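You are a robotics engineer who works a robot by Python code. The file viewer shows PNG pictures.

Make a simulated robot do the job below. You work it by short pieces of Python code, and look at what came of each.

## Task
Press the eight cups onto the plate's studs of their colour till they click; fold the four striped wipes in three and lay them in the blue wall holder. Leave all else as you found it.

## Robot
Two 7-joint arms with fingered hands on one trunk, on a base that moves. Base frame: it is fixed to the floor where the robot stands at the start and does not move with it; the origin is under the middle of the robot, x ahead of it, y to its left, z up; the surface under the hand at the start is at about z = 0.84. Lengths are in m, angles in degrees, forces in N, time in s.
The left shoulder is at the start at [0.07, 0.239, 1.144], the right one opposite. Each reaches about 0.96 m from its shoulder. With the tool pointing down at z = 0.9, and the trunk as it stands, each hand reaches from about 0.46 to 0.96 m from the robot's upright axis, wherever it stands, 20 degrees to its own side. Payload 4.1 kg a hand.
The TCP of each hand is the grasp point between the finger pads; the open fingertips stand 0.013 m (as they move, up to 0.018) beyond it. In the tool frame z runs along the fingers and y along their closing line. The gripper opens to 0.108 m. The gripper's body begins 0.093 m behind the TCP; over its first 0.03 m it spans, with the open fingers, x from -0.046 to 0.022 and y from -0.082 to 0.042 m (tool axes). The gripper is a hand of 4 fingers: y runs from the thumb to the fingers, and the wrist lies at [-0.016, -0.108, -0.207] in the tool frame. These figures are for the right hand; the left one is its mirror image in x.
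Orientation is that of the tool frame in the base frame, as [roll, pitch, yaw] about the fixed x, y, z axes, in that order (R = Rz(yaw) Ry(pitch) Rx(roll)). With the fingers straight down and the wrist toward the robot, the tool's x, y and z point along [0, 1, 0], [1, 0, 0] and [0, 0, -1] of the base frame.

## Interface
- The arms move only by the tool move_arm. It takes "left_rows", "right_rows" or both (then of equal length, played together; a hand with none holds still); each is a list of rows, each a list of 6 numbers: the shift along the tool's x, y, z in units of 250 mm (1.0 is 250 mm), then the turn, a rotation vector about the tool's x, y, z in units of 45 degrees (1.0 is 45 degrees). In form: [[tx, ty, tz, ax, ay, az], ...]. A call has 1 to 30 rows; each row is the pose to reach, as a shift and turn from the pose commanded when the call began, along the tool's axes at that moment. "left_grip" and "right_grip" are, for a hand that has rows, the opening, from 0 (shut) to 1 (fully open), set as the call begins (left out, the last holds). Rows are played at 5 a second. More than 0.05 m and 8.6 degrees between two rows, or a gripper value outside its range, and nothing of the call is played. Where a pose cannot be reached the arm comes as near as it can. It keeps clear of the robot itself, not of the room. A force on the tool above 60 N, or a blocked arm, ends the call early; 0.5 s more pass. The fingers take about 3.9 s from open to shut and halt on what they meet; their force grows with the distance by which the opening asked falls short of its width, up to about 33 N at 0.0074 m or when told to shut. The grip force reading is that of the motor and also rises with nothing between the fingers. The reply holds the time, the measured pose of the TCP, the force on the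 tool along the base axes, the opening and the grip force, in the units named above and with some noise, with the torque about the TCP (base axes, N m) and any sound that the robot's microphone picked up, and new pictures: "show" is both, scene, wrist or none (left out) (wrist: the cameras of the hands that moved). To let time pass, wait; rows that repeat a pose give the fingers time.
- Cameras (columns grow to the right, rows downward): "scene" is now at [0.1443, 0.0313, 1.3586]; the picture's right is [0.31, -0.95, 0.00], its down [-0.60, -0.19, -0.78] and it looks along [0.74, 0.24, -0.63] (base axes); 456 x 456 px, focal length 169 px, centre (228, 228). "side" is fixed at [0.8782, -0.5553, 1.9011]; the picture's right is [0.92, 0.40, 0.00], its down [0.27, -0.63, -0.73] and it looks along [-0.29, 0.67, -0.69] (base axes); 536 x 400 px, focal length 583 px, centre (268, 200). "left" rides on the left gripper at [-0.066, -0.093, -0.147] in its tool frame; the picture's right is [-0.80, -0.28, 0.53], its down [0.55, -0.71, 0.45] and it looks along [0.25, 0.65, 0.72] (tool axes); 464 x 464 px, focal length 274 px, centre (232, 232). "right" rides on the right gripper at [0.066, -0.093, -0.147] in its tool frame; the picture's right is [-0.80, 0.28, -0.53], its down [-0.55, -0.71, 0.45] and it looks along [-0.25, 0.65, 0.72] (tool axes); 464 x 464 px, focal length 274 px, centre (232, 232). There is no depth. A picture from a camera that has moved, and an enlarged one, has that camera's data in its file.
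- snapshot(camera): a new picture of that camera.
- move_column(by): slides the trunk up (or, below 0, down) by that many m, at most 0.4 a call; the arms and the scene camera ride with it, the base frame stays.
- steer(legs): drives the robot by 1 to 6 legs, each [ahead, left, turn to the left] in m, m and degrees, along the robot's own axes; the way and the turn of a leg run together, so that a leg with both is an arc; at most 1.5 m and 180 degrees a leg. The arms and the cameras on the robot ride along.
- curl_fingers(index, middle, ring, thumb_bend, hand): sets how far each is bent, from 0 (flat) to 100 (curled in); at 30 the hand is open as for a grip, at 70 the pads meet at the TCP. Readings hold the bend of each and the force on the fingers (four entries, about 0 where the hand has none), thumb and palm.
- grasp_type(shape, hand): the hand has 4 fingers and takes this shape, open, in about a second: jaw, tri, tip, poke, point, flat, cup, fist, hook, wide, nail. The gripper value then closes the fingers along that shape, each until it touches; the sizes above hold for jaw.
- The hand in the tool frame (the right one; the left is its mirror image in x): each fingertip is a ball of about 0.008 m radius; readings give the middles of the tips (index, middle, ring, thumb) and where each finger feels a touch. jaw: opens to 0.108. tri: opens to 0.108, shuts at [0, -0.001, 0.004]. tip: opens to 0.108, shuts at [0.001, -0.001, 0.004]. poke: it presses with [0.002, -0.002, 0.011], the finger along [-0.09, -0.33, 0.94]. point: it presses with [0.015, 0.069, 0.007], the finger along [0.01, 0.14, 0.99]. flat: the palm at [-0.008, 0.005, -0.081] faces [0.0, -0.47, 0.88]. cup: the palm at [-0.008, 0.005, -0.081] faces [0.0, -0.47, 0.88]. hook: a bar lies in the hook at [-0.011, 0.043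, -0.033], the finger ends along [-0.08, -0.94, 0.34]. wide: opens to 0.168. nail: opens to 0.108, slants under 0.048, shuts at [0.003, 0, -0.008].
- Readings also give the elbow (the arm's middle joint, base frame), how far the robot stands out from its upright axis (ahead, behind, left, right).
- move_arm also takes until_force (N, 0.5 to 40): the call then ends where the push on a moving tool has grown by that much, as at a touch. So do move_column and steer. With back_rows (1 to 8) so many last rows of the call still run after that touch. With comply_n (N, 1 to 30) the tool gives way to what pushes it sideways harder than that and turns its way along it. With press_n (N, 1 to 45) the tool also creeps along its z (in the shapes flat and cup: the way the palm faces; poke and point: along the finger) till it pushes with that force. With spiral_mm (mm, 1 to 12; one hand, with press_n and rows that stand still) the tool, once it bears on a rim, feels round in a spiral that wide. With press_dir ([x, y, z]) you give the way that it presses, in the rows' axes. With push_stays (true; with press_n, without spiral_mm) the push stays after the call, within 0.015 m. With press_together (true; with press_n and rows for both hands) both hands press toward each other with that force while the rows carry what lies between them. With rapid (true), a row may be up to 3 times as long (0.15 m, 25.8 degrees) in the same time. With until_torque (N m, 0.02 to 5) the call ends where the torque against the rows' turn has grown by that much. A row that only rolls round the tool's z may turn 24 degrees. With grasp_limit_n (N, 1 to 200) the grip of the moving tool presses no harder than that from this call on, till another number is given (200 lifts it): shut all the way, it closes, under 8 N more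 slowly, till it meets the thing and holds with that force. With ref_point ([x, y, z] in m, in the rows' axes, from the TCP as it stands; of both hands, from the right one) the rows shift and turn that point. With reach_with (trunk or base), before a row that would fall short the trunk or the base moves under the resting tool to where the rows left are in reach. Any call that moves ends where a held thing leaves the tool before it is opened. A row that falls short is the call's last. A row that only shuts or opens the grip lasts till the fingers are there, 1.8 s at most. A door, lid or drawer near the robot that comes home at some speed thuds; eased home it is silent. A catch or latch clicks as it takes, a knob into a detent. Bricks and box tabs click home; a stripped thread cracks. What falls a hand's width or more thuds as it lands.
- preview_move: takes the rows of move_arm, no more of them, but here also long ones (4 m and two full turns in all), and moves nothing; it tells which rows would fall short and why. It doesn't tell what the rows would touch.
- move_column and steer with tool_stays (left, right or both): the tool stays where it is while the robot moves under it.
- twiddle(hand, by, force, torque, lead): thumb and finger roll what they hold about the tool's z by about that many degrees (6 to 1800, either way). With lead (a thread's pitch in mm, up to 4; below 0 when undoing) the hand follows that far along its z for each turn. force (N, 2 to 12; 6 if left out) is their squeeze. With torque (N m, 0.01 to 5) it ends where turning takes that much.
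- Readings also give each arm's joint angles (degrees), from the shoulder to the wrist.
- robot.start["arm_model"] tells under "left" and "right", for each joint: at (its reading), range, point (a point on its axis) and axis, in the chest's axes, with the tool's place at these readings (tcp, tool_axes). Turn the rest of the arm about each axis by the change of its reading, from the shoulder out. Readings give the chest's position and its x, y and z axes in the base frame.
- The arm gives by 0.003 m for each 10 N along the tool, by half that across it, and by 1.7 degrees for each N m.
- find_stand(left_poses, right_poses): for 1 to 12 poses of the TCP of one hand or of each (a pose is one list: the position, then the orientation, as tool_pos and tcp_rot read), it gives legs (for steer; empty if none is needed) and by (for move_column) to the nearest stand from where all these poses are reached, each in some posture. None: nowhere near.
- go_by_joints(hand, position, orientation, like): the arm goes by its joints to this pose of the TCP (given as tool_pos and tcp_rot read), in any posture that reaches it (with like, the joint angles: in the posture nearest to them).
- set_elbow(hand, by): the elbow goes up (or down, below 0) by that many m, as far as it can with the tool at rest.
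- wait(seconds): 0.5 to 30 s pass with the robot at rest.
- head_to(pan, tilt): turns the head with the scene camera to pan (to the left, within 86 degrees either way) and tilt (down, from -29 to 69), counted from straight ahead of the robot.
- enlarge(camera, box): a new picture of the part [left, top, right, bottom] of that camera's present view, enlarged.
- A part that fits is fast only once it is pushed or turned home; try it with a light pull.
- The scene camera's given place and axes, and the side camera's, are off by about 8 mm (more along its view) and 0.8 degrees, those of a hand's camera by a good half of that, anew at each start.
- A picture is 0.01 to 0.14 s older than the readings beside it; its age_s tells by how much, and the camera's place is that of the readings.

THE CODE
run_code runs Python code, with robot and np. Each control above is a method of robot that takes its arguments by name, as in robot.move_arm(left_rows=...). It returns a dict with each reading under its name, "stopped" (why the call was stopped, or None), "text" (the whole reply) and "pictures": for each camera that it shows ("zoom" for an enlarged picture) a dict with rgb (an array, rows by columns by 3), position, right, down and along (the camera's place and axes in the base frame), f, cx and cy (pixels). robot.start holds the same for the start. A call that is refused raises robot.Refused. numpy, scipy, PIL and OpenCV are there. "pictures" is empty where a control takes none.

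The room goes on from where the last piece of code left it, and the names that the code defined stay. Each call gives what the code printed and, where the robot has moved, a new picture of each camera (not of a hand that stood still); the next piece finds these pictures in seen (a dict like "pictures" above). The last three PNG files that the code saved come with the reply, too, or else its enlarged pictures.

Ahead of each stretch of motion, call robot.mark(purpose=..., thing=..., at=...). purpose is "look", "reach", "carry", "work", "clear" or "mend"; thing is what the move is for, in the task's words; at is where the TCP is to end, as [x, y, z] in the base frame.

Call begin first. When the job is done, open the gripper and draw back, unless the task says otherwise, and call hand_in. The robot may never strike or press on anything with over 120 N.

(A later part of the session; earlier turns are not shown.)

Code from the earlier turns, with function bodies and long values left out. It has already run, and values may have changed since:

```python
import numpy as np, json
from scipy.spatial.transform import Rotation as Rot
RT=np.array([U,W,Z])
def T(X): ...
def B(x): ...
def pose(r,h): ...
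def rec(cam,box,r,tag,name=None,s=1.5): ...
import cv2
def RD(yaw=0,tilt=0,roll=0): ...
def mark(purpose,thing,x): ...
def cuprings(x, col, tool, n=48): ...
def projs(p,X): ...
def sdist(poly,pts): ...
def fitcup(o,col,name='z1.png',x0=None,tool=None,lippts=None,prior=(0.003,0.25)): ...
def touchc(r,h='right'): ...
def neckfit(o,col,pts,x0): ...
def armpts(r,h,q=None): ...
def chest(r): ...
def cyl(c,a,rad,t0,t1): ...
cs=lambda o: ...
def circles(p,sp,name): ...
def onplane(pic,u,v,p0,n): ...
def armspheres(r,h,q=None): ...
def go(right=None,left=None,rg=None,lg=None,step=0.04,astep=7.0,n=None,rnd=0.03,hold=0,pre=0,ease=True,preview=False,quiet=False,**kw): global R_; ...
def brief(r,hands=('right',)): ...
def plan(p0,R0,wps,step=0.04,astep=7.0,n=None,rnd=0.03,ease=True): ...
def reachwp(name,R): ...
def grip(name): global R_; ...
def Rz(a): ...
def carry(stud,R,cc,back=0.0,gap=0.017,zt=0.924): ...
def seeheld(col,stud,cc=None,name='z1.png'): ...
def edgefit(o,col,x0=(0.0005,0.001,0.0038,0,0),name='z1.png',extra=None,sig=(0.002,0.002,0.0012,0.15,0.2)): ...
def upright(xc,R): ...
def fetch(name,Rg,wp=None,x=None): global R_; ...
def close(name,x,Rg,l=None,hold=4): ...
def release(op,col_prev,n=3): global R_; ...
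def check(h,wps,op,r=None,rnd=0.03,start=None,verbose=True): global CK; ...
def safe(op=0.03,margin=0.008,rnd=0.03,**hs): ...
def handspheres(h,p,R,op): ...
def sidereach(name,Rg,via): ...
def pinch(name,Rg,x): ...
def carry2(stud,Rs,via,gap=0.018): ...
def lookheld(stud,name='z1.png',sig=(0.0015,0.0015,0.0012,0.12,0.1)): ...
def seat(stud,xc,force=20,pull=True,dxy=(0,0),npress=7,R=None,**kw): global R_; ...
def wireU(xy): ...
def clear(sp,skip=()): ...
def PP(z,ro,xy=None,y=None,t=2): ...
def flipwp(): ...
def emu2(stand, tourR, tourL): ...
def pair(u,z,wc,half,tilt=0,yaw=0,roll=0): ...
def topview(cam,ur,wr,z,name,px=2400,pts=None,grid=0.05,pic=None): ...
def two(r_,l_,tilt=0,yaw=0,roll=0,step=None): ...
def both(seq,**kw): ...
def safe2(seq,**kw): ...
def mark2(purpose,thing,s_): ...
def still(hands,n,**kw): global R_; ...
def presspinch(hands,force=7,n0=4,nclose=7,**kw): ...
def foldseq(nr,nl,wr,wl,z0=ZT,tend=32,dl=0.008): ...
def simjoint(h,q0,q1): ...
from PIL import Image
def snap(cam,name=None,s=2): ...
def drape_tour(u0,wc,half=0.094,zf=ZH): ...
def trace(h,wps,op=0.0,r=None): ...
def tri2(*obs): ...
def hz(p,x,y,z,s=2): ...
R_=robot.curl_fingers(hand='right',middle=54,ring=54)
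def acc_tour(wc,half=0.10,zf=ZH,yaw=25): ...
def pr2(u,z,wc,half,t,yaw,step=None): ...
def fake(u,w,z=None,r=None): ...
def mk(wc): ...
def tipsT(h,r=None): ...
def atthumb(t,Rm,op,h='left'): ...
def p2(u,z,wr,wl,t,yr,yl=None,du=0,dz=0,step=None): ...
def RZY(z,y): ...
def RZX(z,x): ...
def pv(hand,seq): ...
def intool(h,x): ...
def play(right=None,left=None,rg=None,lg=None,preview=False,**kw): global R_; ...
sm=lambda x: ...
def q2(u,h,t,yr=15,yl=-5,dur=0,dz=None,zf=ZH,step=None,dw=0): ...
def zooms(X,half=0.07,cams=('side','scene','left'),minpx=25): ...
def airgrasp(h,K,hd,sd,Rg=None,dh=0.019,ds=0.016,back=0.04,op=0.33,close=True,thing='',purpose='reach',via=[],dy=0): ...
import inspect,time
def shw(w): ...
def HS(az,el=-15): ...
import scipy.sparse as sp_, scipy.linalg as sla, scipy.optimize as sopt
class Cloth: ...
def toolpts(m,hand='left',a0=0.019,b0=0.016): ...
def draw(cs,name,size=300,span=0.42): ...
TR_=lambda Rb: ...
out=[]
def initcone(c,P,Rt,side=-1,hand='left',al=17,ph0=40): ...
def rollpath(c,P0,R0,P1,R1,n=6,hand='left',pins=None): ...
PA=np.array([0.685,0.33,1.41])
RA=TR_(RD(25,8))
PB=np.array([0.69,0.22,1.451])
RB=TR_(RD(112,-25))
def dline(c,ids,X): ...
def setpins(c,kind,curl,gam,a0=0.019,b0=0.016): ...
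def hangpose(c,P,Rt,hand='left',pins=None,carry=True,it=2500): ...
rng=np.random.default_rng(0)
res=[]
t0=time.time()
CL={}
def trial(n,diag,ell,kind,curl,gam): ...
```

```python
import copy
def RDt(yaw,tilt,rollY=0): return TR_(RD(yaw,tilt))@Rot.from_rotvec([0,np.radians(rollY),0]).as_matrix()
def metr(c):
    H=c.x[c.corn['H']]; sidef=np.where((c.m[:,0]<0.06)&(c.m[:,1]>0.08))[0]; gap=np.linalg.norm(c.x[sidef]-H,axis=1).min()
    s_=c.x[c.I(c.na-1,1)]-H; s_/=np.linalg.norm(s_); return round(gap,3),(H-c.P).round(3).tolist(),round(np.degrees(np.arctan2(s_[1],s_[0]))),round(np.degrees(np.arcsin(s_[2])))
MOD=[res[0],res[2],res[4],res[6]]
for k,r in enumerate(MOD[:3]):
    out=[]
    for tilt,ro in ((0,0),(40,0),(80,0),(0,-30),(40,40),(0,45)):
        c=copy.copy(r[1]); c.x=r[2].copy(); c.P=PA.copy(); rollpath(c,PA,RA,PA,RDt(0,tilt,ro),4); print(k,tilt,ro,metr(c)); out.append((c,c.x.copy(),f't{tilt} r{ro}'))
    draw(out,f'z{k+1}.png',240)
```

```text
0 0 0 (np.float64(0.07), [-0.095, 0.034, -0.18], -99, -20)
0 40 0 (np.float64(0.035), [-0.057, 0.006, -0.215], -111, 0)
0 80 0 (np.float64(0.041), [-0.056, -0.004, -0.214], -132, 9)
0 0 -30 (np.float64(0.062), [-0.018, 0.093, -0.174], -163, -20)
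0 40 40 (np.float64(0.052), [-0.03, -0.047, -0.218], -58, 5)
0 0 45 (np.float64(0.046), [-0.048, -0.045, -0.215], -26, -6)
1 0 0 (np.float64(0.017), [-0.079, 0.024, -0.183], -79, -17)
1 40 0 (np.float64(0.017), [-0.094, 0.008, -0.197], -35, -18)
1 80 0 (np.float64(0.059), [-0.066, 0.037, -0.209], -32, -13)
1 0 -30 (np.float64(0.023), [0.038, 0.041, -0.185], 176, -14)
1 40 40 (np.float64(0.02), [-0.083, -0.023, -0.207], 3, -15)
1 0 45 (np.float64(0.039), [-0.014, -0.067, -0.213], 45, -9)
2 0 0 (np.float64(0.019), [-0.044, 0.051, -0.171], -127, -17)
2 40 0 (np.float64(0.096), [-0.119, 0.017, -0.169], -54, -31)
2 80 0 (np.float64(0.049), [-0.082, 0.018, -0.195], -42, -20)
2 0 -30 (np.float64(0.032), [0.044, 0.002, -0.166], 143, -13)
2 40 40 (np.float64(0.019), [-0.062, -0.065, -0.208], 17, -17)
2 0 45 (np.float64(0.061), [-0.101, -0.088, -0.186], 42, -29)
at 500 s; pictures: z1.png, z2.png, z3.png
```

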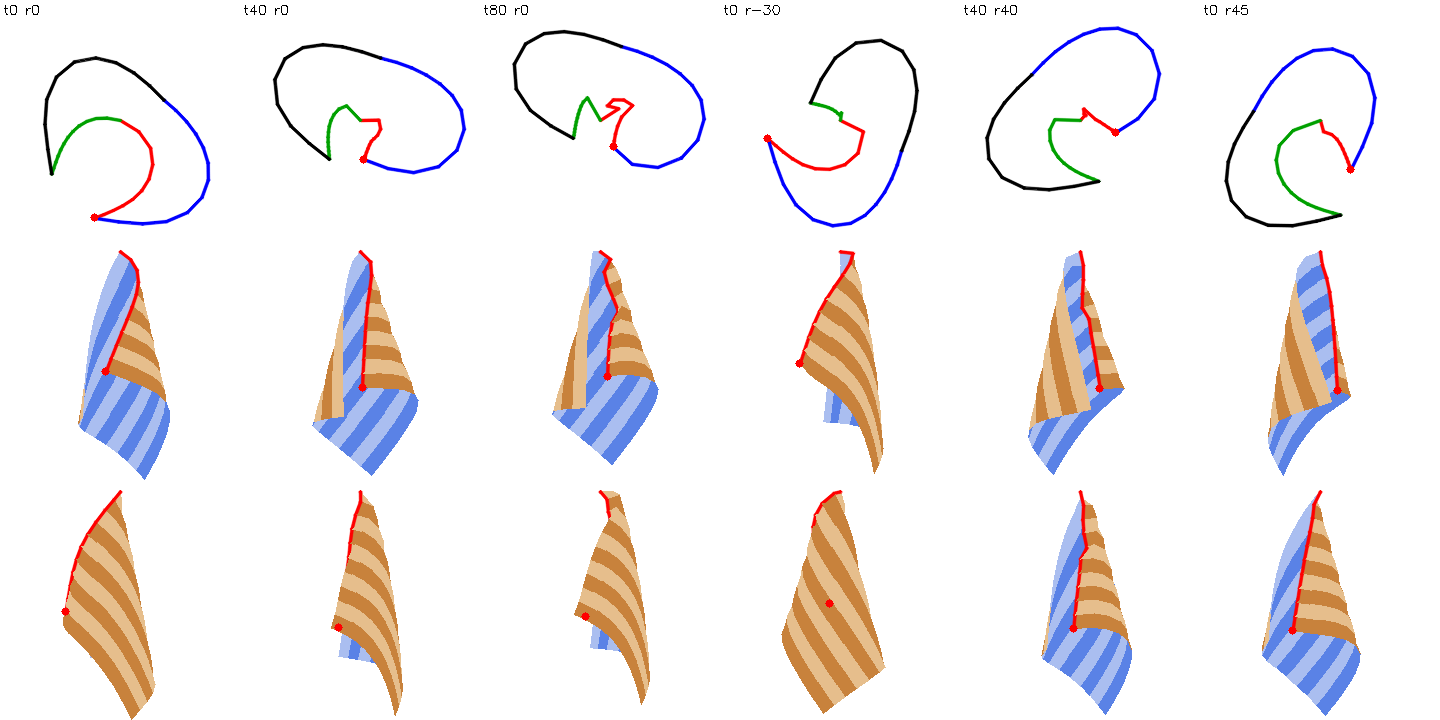

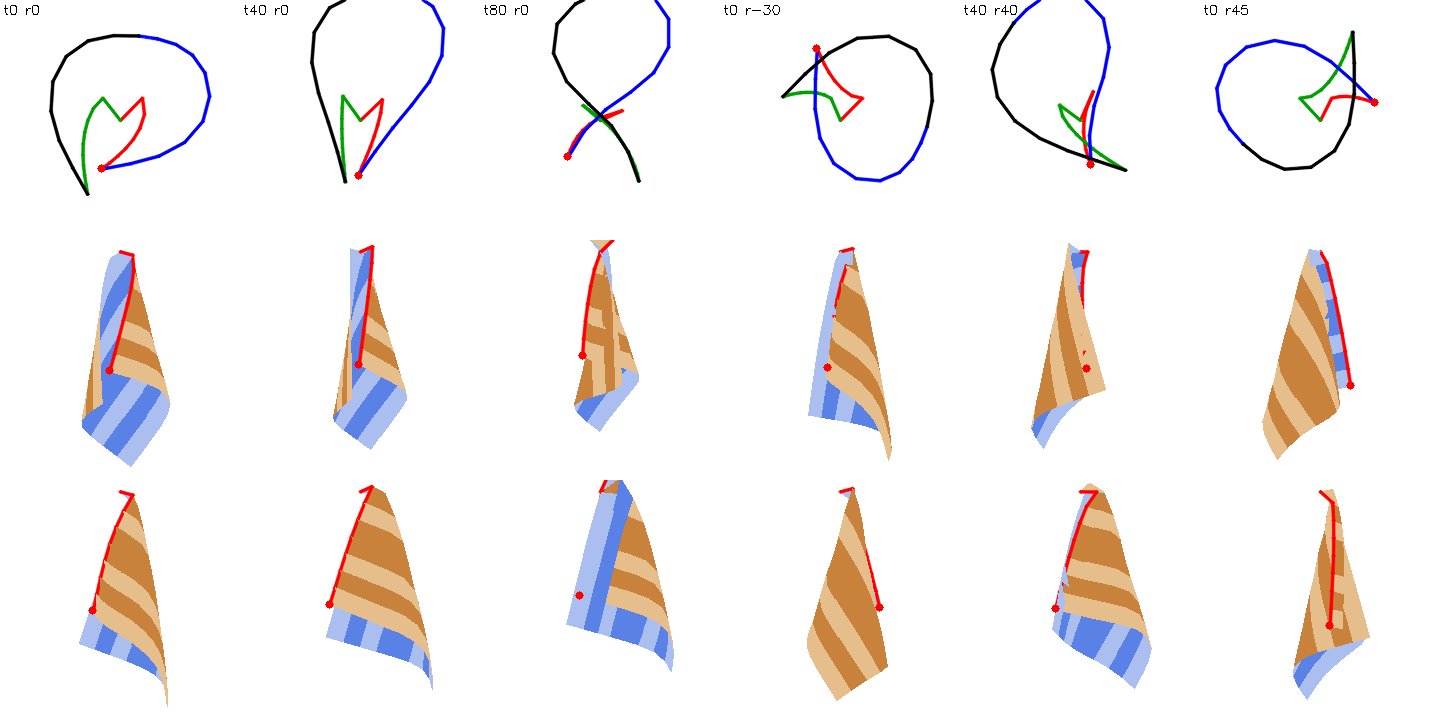

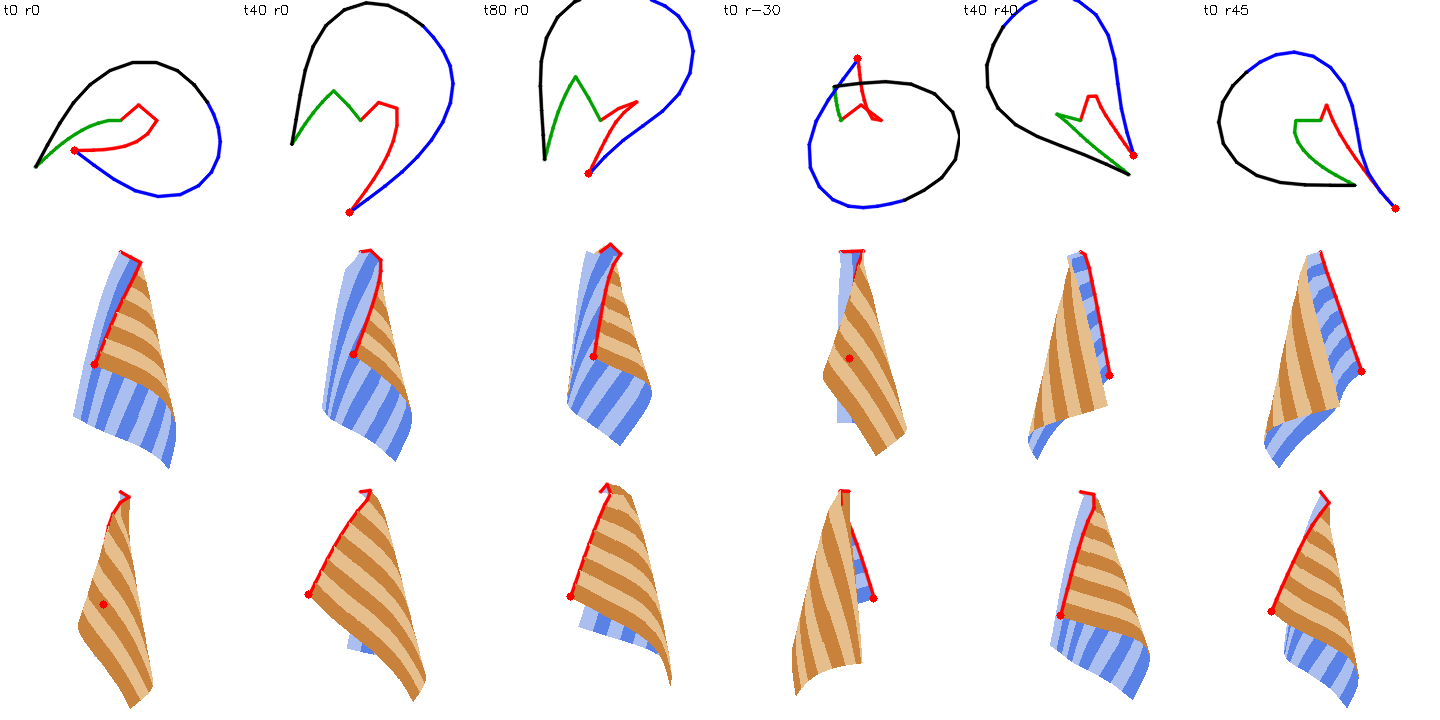

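```python
def RDr(yaw,tilt,rollY=0): return RD(yaw,tilt)@Rot.from_rotvec([0,np.radians(rollY),0]).as_matrix()
for P in ([0.68,0.28,1.46],[0.68,0.34,1.46]):
  for a in ((35,35,10),(20,35,20),(0,35,25),(45,30,0),(10,25,30),(0,50,25)):
    w=[(B(P),RDr(*a))]
    s=pv('left',w); c=check('left',w,0,verbose=False)
    print(P,a,s[:130],CK[2].round())
for a in ((20,35,20),(0,35,25),(45,30,0),(10,25,30),(0,50,25)):
    o=[]
    for r in MOD:
        c=copy.copy(r[1]); c.x=r[2].copy(); c.P=PA.copy(); rollpath(c,PA,RA,PA,RDt(*a),3); o.append(metr(c))
    print(a,o)
```

```text
[0.68, 0.28, 1.46] (35, 35, 10) every row is in reach [ 143.   32. -118.  105.   81.  -96.  119.]
[0.68, 0.28, 1.46] (20, 35, 20) every row is in reach [ 143.   35. -118.  110.   74.  -92.  110.]
[0.68, 0.28, 1.46] (0, 35, 25) every row is in reach [ 143.   43. -119.  119.   60.  -82.  104.]
[0.68, 0.28, 1.46] (45, 30, 0) every row is in reach [ 142.   34. -116.  104.   86.  -95.  126.]
[0.68, 0.28, 1.46] (10, 25, 30) every row is in reach [ 140.   37. -113.  106.   77.  -91.   93.]
[0.68, 0.28, 1.46] (0, 50, 25) every row is in reach [ 146.   38. -130.  124.   48.  -87.  123.]
[0.68, 0.34, 1.46] (35, 35, 10) every row is in reach [ 142.   41. -120.  112.   76.  -95.  119.]
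[0.68, 0.34, 1.46] (20, 35, 20) every row is in reach [ 142.   43. -121.  116.   69.  -91.  110.]
[0.68, 0.34, 1.46] (0, 35, 25) every row is in reach [ 142.   52. -122.  124.   54.  -81.  103.]
[0.68, 0.34, 1.46] (45, 30, 0) every row is in reach [ 142.   42. -118.  110.   81.  -94.  125.]
[0.68, 0.34, 1.46] (10, 25, 30) every row is in reach [ 140.   45. -116.  112.   73.  -90.   92.]
[0.68, 0.34, 1.46] (0, 50, 25) every row is in reach [ 145.   47. -134.  129.   40.  -86.  122.]
(20, 35, 20) [(np.float64(0.046), [-0.039, -0.04, -0.218], -62, 2), (np.float64(0.02), [-0.063, -0.057, -0.205], 11, -14), (np.float64(0.09), [-0.091, -0.094, -0.18], 26, -31), (np.float64(0.047), [-0.072, -0.038, -0.202], -50, -11)]
(0, 35, 25) [(np.float64(0.049), [-0.045, -0.032, -0.219], -77, 4), (np.float64(0.019), [-0.072, -0.036, -0.208], -3, -13), (np.float64(0.075), [-0.107, -0.064, -0.187], 11, -28), (np.float64(0.047), [-0.074, -0.021, -0.205], -63, -9)]
(45, 30, 0) [(np.float64(0.035), [-0.061, -0.037, -0.207], -56, -7), (np.float64(0.016), [-0.077, -0.054, -0.192], -6, -19), (np.float64(0.078), [-0.099, -0.049, -0.167], -33, -28), (np.float64(0.06), [-0.09, -0.033, -0.186], -57, -18)]
(10, 25, 30) [(np.float64(0.049), [-0.04, -0.042, -0.217], -51, 0), (np.float64(0.017), [-0.042, -0.059, -0.21], 14, -10), (np.float64(0.084), [-0.092, -0.094, -0.184], 30, -30), (np.float64(0.058), [-0.069, -0.047, -0.203], -38, -12)]
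(0, 50, 25) [(np.float64(0.046), [-0.046, -0.033, -0.218], -89, 7), (np.float64(0.013), [-0.094, -0.0, -0.203], 1, -19), (np.float64(0.078), [-0.097, -0.052, -0.193], 13, -26), (np.float64(0.04), [-0.058, -0.018, -0.213], -83, 0)]
at 500 s; pictures: scene, side
```

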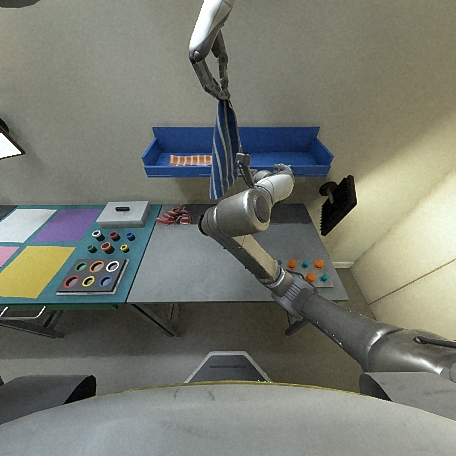

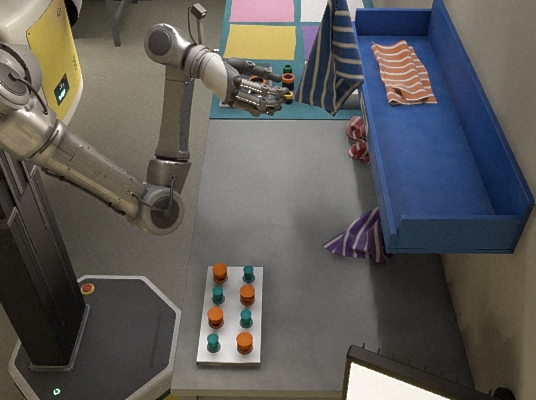

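```python
wL=[(B([0.685,0.285,1.46]),RDr(25,33,15))]
if safe(op=0.0,left=wL):
    mark('work','blue wipe',[0.685,0.285,1.46]); go(left=wL,astep=7.5)
```

```text
left arm (0.2623, 'wall', [0.69, 0.224, 1.452]) hand (0.2103, 'wall', [0.69, 0.224, 1.452]) ikerr 0.0 q [ 142.   36. -117.  108.   77.  -92.  112.]
t=503.0 stopped=None
 left: T=[0.6845 0.2852 1.4593] y=[0.757 0.361 0.545] z=[ 0.365  0.458 -0.811] F=[-1.4  0.2  1.4] open=0.0 gf=14.9 ff=[0.1, 0.0, 0.0, 0.0, 0.0, 0.0] q=[ 144.   35. -120.  108.   79.  -90.  113.]
at 503 s; pictures: scene, left, side
```

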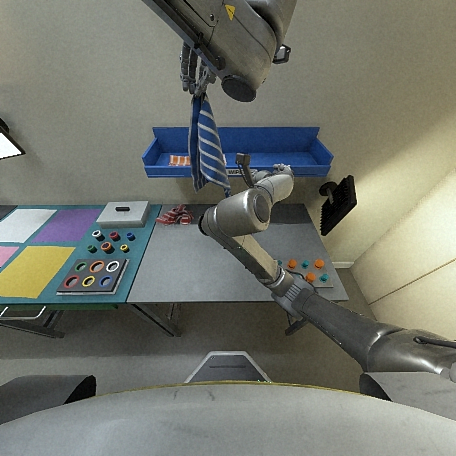

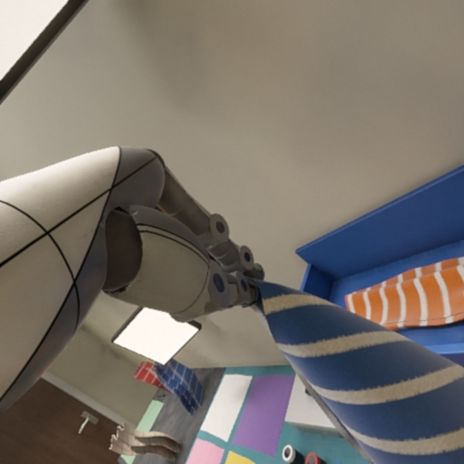

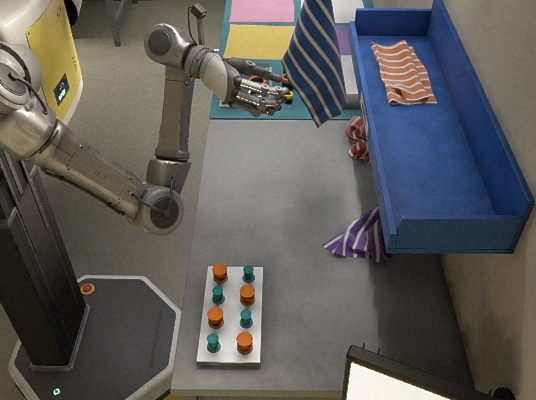

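```python
zs=zooms([0.66,0.25,1.27],0.14,('side','scene','left'))
for z in zs: print(z['cam'],T(z['position']).round(3))
```

```text
side [ 0.594 -0.852  1.901]
scene [0.166 0.212 1.541]
left [0.595 0.131 1.515]
at 509 s; pictures: z1.png, z2.png, z3.png
```

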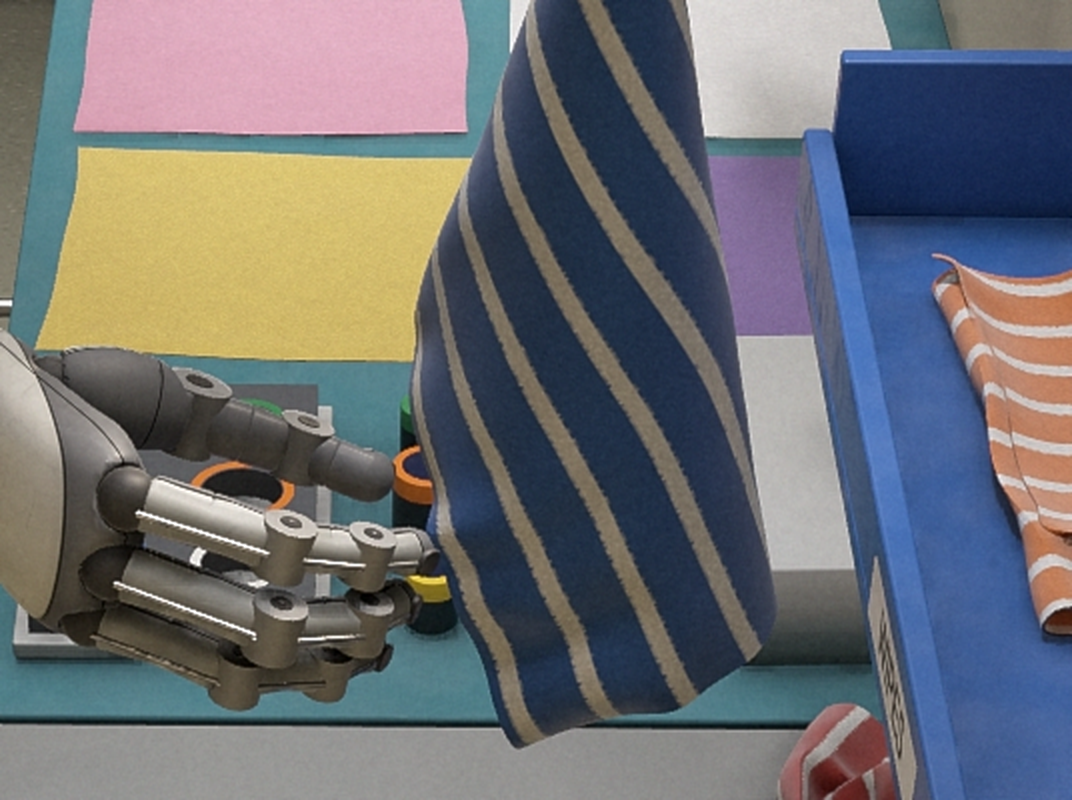

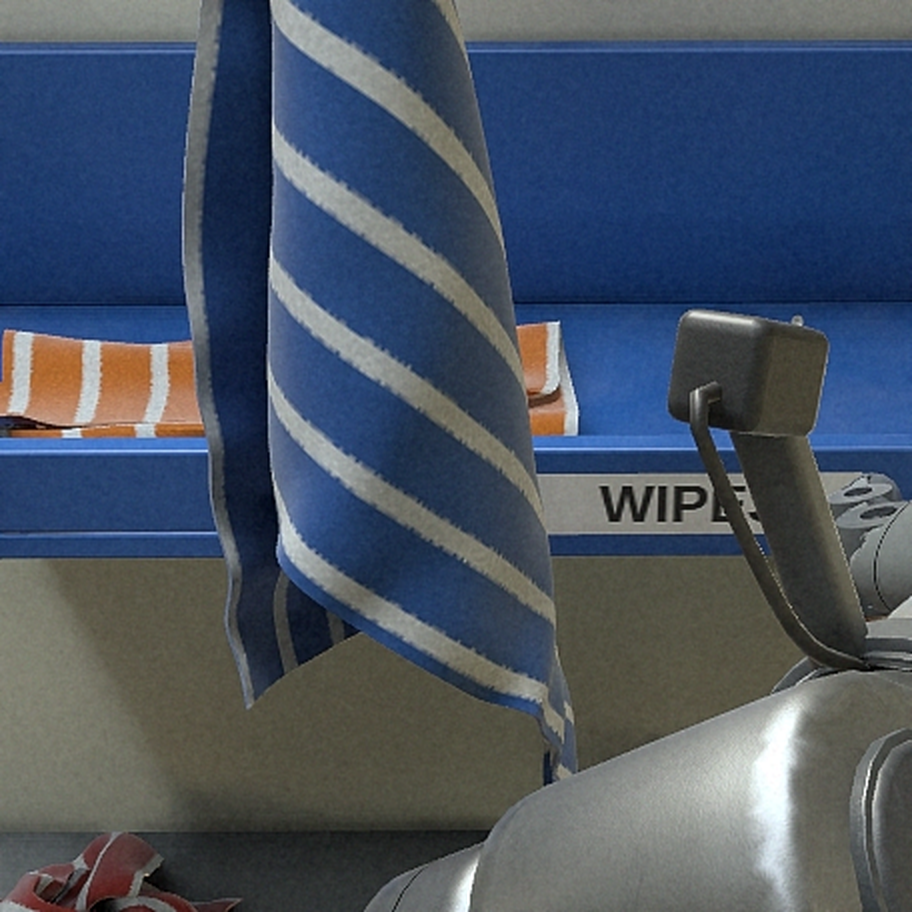

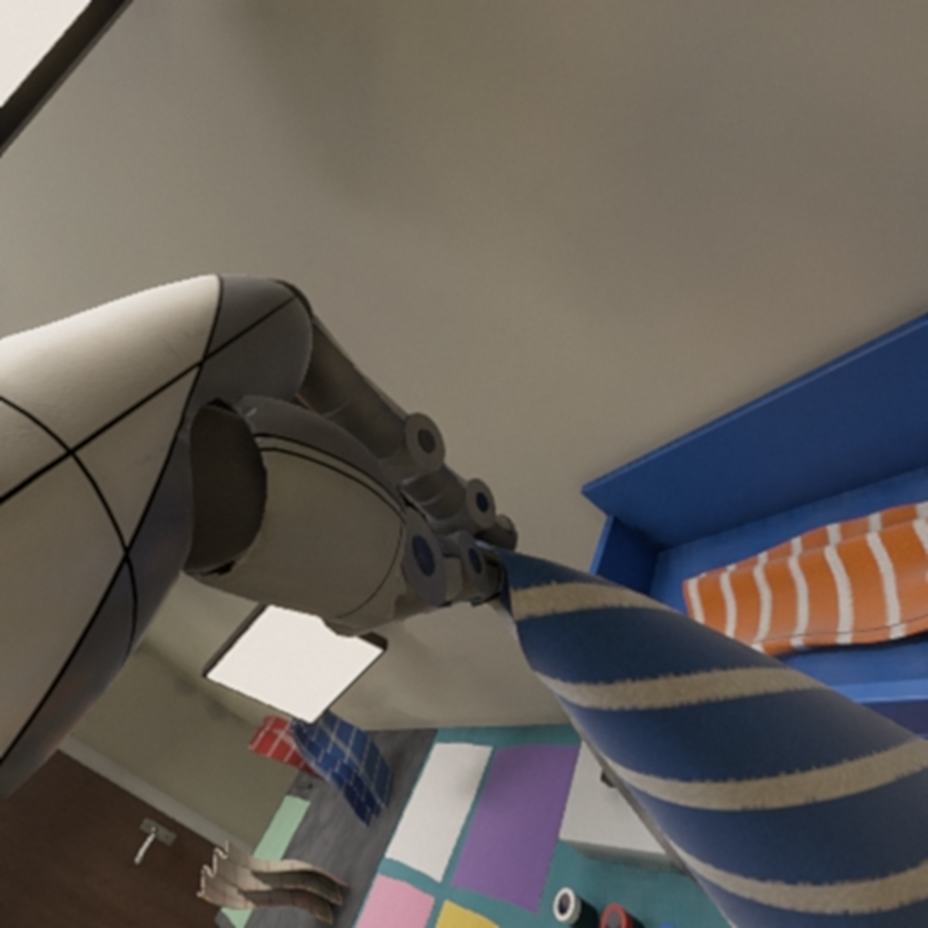

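```python
wL=[(B([0.70,0.24,1.57]),RDr(15,48,20)),(B([0.86,0.15,1.575]),RDr(8,58,22)),(B([0.855,0.14,1.455]),RDr(8,58,22),0.03),(B([0.72,0.13,1.43]),RDr(5,58,22),0.03),(B([0.625,0.12,1.38]),RDr(2,58,22),0.03),(B([0.585,0.115,1.325]),RDr(0,58,22),0.03)]
wR=[(B([0.60,0.0,1.26]),HS(15,-13)),(B([0.60,-0.06,1.19]),HS(20,-10))]
print(len(plan(*pose(R_,'left'),wL,0.04,7.5)))
trace('left',wL); trace('right',wR,0.044)
print(go(right=wR,left=wL,preview=True,astep=7.5))
for P in ([0.65,0.07,1.12],[0.62,0.06,1.12]):
  for az,el in ((10,0),(0,0),(20,10),(10,-10)):
    w=wR+[(B(P),HS(az,el))]; print(P,az,el,pv('right',w)[:100],check('right',w,0.04,verbose=False),CK[2].round())
```

```text
23
l [0.7  0.24 1.57] clear 0.273 q [ 149.   31. -122.  101.   68.  -88.  106.]
l [0.86  0.15  1.575] clear 0.116 q [ 133.   10. -128.   56.   58.  -72.   97.]
l [0.855 0.14  1.455] clear 0.116 q [ 128.    8. -130.   67.   53.  -79.  111.]
l [0.72 0.13 1.43] clear 0.14 q [ 138.   14. -124.   99.   54.  -94.  126.]
l [0.625 0.12  1.38 ] clear 0.215 q [ 141.   12. -119.  116.   59. -105.  138.]
l [0.585 0.115 1.325] clear 0.218 q [ 138.    7. -117.  121.   61. -111.  147.]
r [0.6  0.   1.26] clear 0.12 q [ 23.  13. -30. 137. -42. -97. 120.]
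r [ 0.6  -0.06  1.19] clear 0.143 q [  5.  23. -23. 135. -36. -72. 131.]
left hand would fall short: row 22, 23 (row 22: the arm would meet the robot's body; short by 0.022 m and 1.0 degrees; the last pose is in reach with the trunk moved by -0.15 m; with reach_with the robot looks for a place from which the rows are in reach)
[0.65, 0.07, 1.12] 10 0 every row is in reach 0.1074 [ 10.   6. -35. 104. -72. -69. 160.]
[0.65, 0.07, 1.12] 0 0 every row is in reach 0.0996 [ 13.   2. -36.  98. -77. -79. 162.]
[0.65, 0.07, 1.12] 20 10 every row is in reach 0.1007 [ -2. -10. -15. 103. -90. -29. 170.]
[0.65, 0.07, 1.12] 10 -10 every row is in reach 0.12 [ 12.   5. -36. 109. -62. -77. 146.]
[0.62, 0.06, 1.12] 10 0 every row is in reach 0.12 [  6.   7. -36. 109. -73. -69. 159.]
[0.62, 0.06, 1.12] 0 0 every row is in reach 0.1107 [  9.   3. -37. 104. -78. -79. 161.]
[0.62, 0.06, 1.12] 20 10 every row is in reach 0.1089 [ -6.  -9. -16. 107. -90. -28. 170.]
[0.62, 0.06, 1.12] 10 -10 every row is in reach 0.12 [  8.   6. -37. 114. -63. -77. 145.]
at 509 s; pictures: scene, side
```

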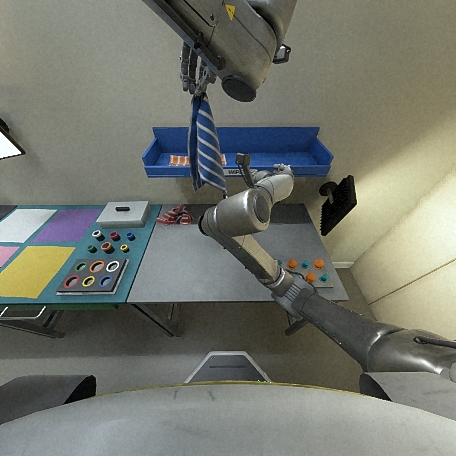

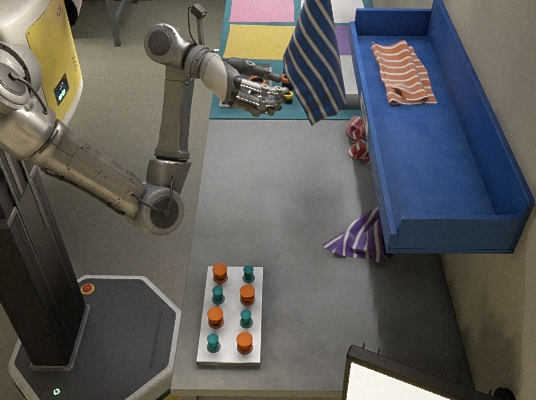

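```python
wL=[(B([0.70,0.24,1.57]),RDr(15,46,20)),(B([0.855,0.14,1.578]),RDr(8,52,22)),(B([0.855,0.13,1.455]),RDr(8,52,22),0.03),(B([0.72,0.135,1.43]),RDr(0,52,22),0.03),(B([0.63,0.14,1.38]),RDr(-8,52,22),0.03),(B([0.60,0.145,1.335]),RDr(-12,52,22),0.03)]
if safe(op=0.0,right=wR,left=wL):
    mark('work','blue wipe',[0.60,0.145,1.335]); go(right=wR,left=wL,astep=7.5,n=27)
```

```text
right arm (0.12, 'cups', [0.603, 0.082, 1.285]) hand (0.1709, 'holder lip', [0.6, -0.06, 1.19]) ikerr 0.0 q [  5.  23. -23. 135. -36. -72. 131.]
left arm (0.2383, 'holder lip', [0.839, 0.131, 1.454]) hand (0.1202, 'wall', [0.855, 0.133, 1.488]) ikerr 0.0 q [ 139.   19. -123.  131.   43.  -99.  143.]
t=515.3 stopped=None
 right: T=[ 0.6006 -0.0608  1.1902] y=[ 0.339 -0.941 -0.002] z=[ 0.925  0.333 -0.181] F=[ 1.1 -4.4  1. ] open=0.044 gf=0.1 ff=[0.0, 0.0, 0.0, 0.1, 0.0, 0.0] q=[  5.  24. -24. 136. -36. -73. 132.]
 left: T=[0.6002 0.1444 1.3342] y=[ 0.603 -0.127  0.788] z=[ 0.792  0.213 -0.572] F=[-0.5  1.8 -0.2] open=0.0 gf=15.4 ff=[0.0, 0.0, 0.0, 0.1, 0.1, 0.1] q=[ 132.   22. -117.  131.   40. -106.  138.]
at 516 s; pictures: scene, right, left, side
```

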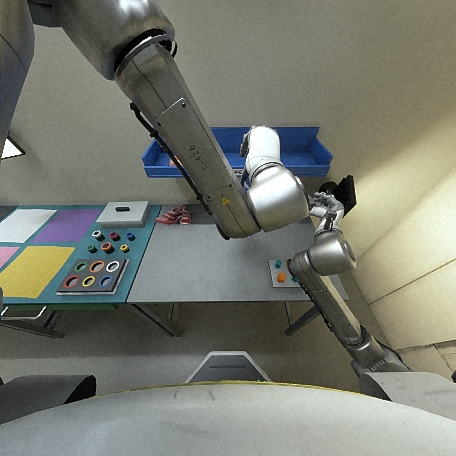

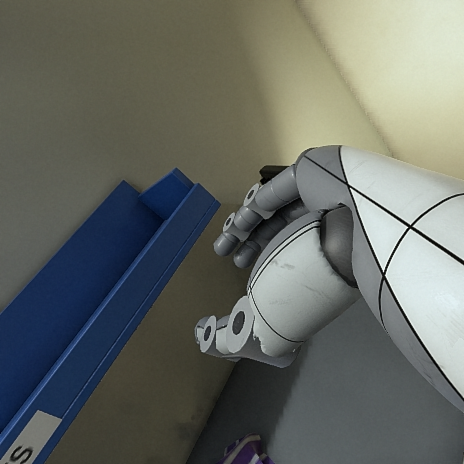

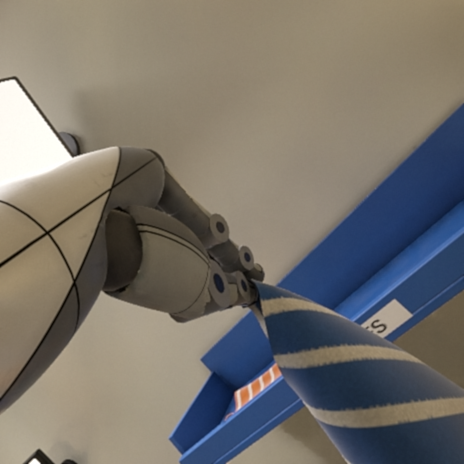

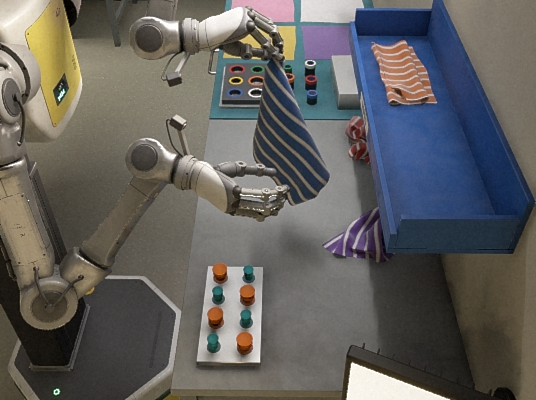

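```python
zs=zooms([0.69,0.11,1.2],0.17,('side','scene','right'))
for z in zs: print(z['cam'],T(z['position']).round(3))
```

```text
side [ 0.594 -0.852  1.901]
scene [0.165 0.21  1.542]
right [ 0.443 -0.02   1.281]
at 521 s; pictures: z1.png, z2.png, z3.png
```

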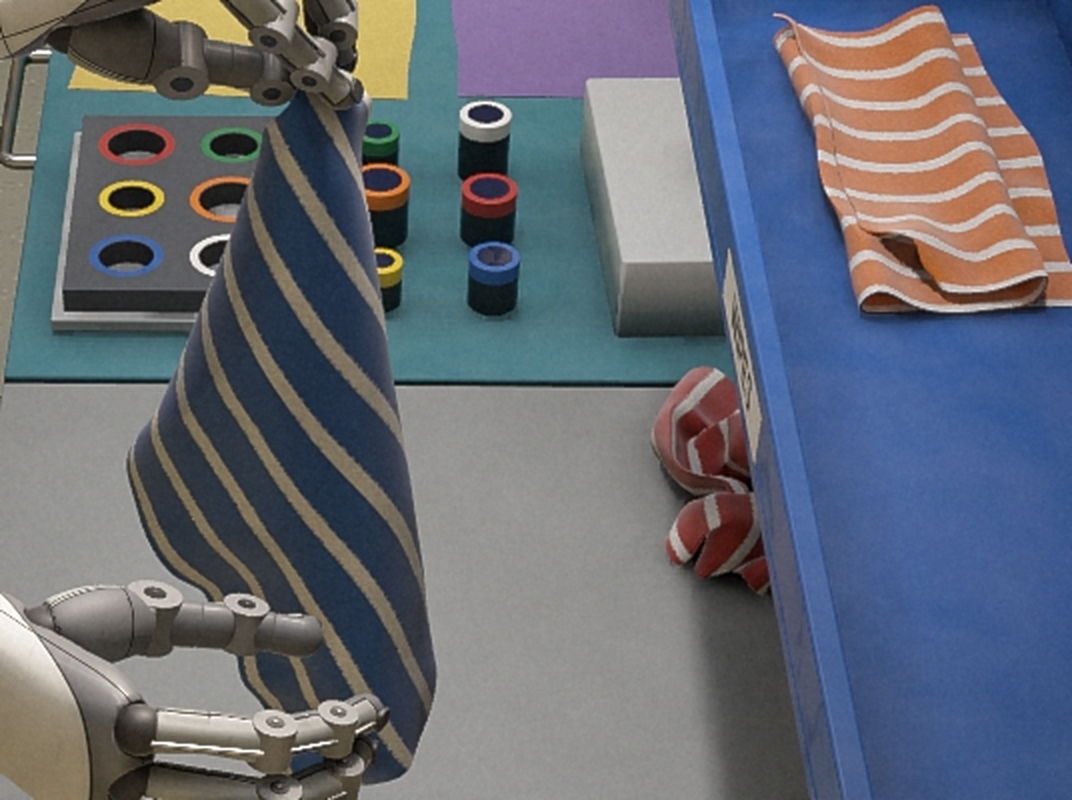

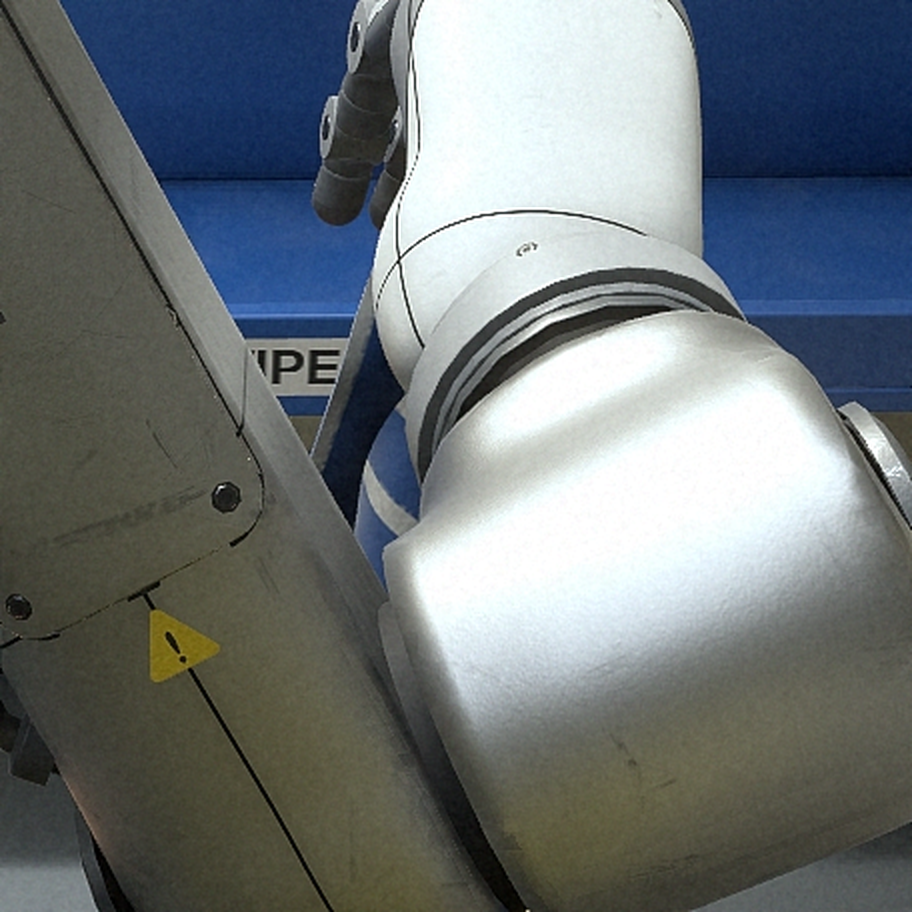

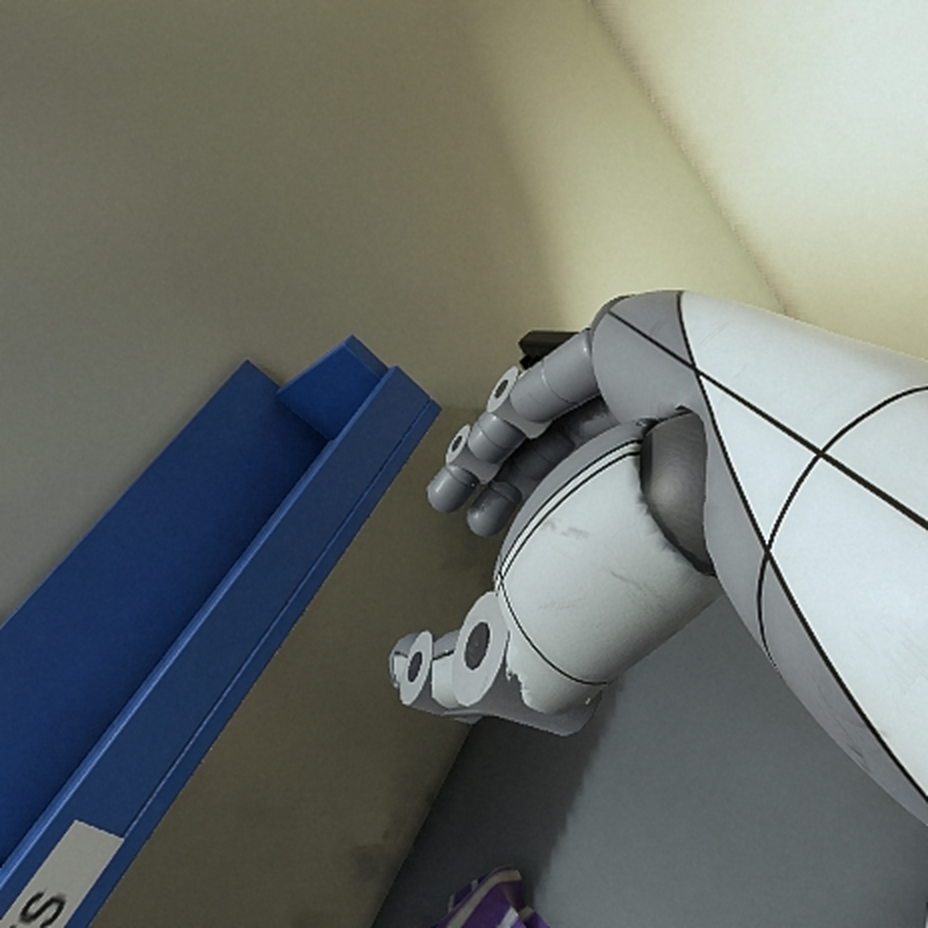

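```python
out=[]
for diag in (0,1):
  for ell in (0.016,0.022,0.028):
    c=Cloth(11,13,ell=ell,diag=diag); c.pins=[c.I(1,1)]; c.tp=np.zeros((1,3)); Rt=TR_(RD(0,0)); initcone(c,PA,Rt,ph0=160); hangpose(c,PA,Rt,it=8000)
    out.append((c,c.x.copy(),f'd{diag} l{ell}')); print(diag,ell,metr(c))
draw(out,'z1.png',240)
sd_=rec('side',[225,30,355,230],R_,'s','z2.png',2)
```

```text
0 0.016 (np.float64(0.055), [-0.018, 0.05, -0.219], -114, -7)
0 0.022 (np.float64(0.043), [-0.044, 0.044, -0.219], -84, -7)
0 0.028 (np.float64(0.024), [-0.063, 0.022, -0.218], -65, -7)
1 0.016 (np.float64(0.041), [-0.048, -0.035, -0.214], -94, 8)
1 0.022 (np.float64(0.099), [-0.075, -0.071, -0.197], -28, -12)
1 0.028 (np.float64(0.195), [-0.062, -0.133, -0.172], 12, -27)
at 524 s; pictures: z1.png, z2.png
```

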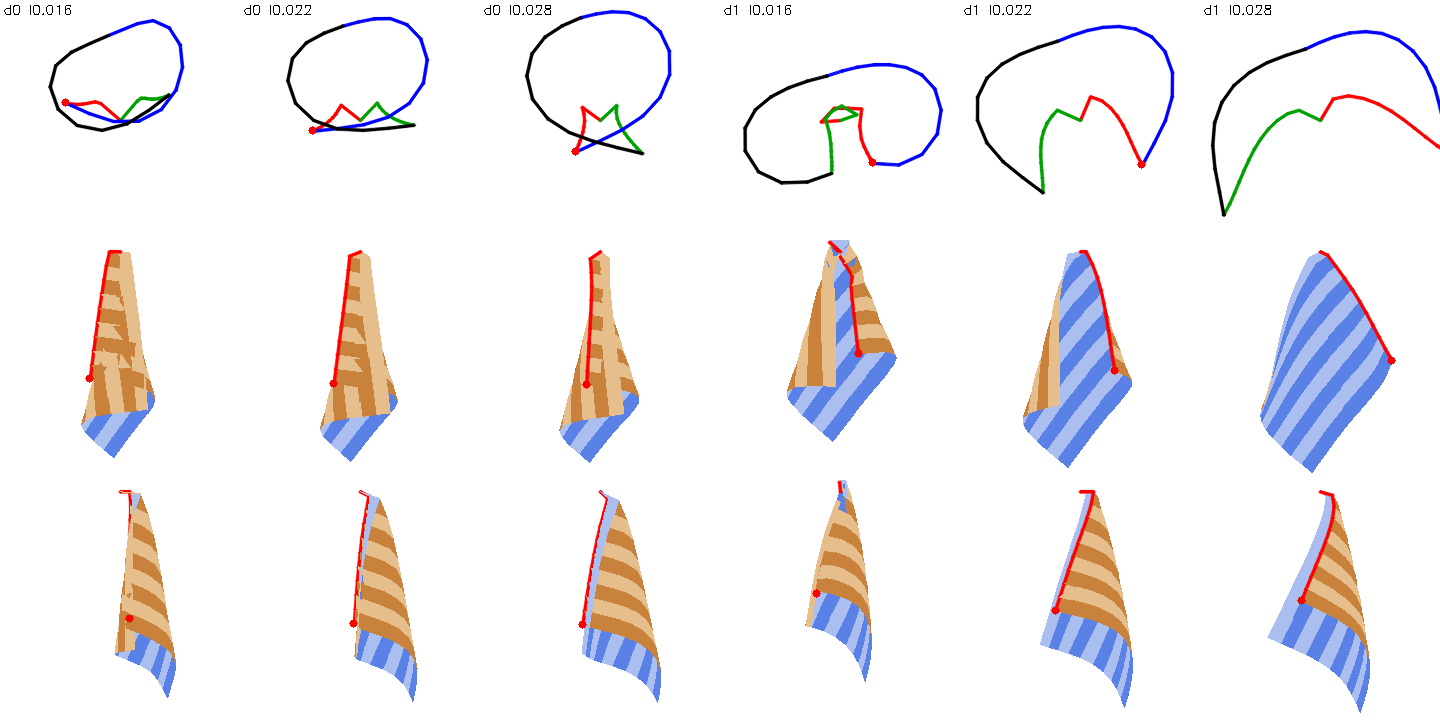

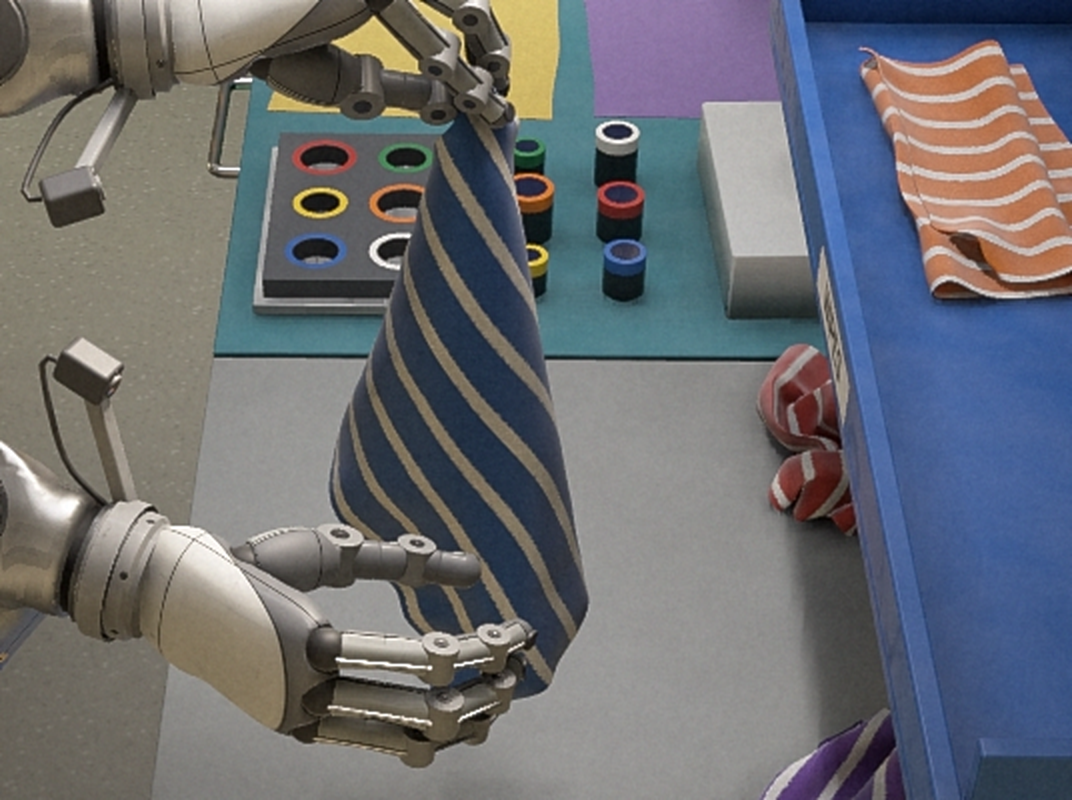

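```python
wL=[(B([0.67,0.19,1.44]),RDr(20,38,14)),(B([0.695,0.21,1.525]),RDr(42,24,8))]
wR=[(B([0.60,0.02,1.22]),HS(18,-8)),(B([0.605,0.09,1.25]),HS(16,-8))]
if safe(op=0.044,right=wR,left=wL):
    mark('reach','blue wipe',[0.605,0.09,1.25]); go(right=wR,left=wL,astep=7.0,step=0.03)
```

```text
right arm (0.133, 'table', [0.605, 0.09, 1.25]) hand (0.1632, 'holder lip', [0.6, -0.044, 1.196]) ikerr 0.0 q [ 22.   4. -39. 127. -55. -90. 127.]
left arm (0.3727, 'wall', [0.695, 0.21, 1.525]) hand (0.2141, 'holder lip', [0.61, 0.151, 1.349]) ikerr 0.0 q [ 136.   23. -101.   74.   86. -108.  102.]
t=526.4 stopped=None
 right: T=[0.6035 0.0915 1.2497] y=[ 0.282 -0.959  0.   ] z=[ 0.951  0.28  -0.134] F=[ 1.5 -3.4  0.2] open=0.044 gf=0.1 ff=[0.1, 0.1, 0.1, 0.0, 0.1, 0.0] q=[ 25.  10. -43. 129. -53. -96. 132.]
 left: T=[0.6938 0.2094 1.5256] y=[0.679 0.608 0.411] z=[ 0.212  0.374 -0.903] F=[-3.5  0.6  1.4] open=0.0 gf=15.0 ff=[0.1, 0.0, 0.0, 0.1, 0.0, 0.0] q=[ 141.   22. -109.   75.   93. -103.  103.]
at 527 s; pictures: scene, right, left, side
```

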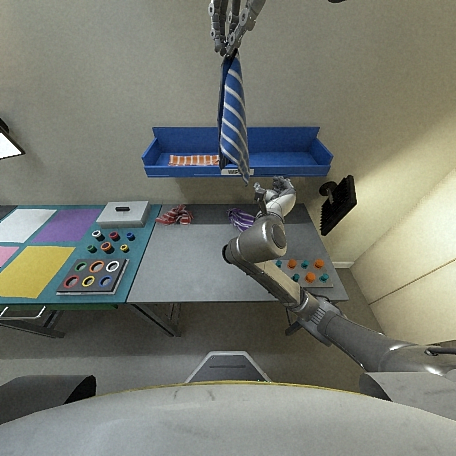

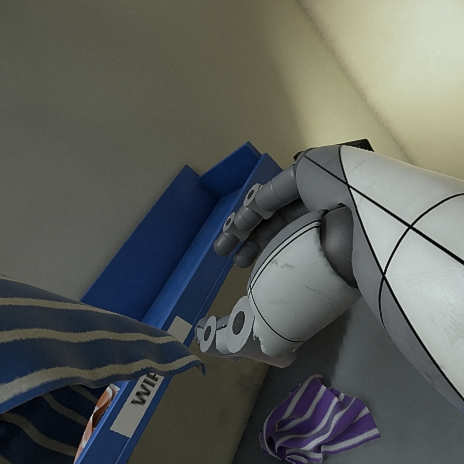

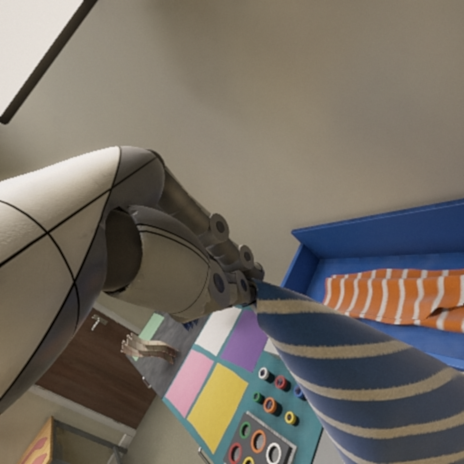

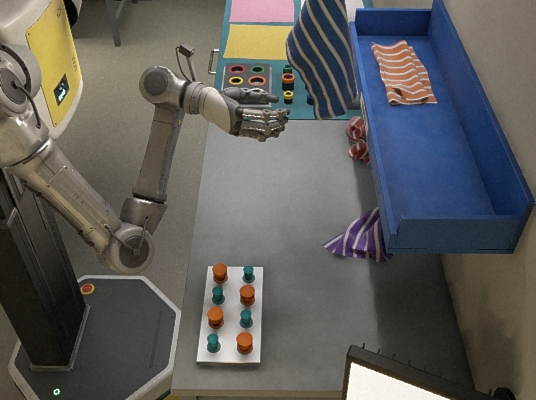

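```python
zs=zooms([0.68,0.19,1.27],0.12,('side','scene','right'))
for z in zs: print(z['cam'],T(z['position']).round(3))
```

```text
side [ 0.594 -0.852  1.901]
scene [0.166 0.211 1.541]
right [0.444 0.14  1.334]
at 531 s; pictures: z1.png, z2.png, z3.png
```

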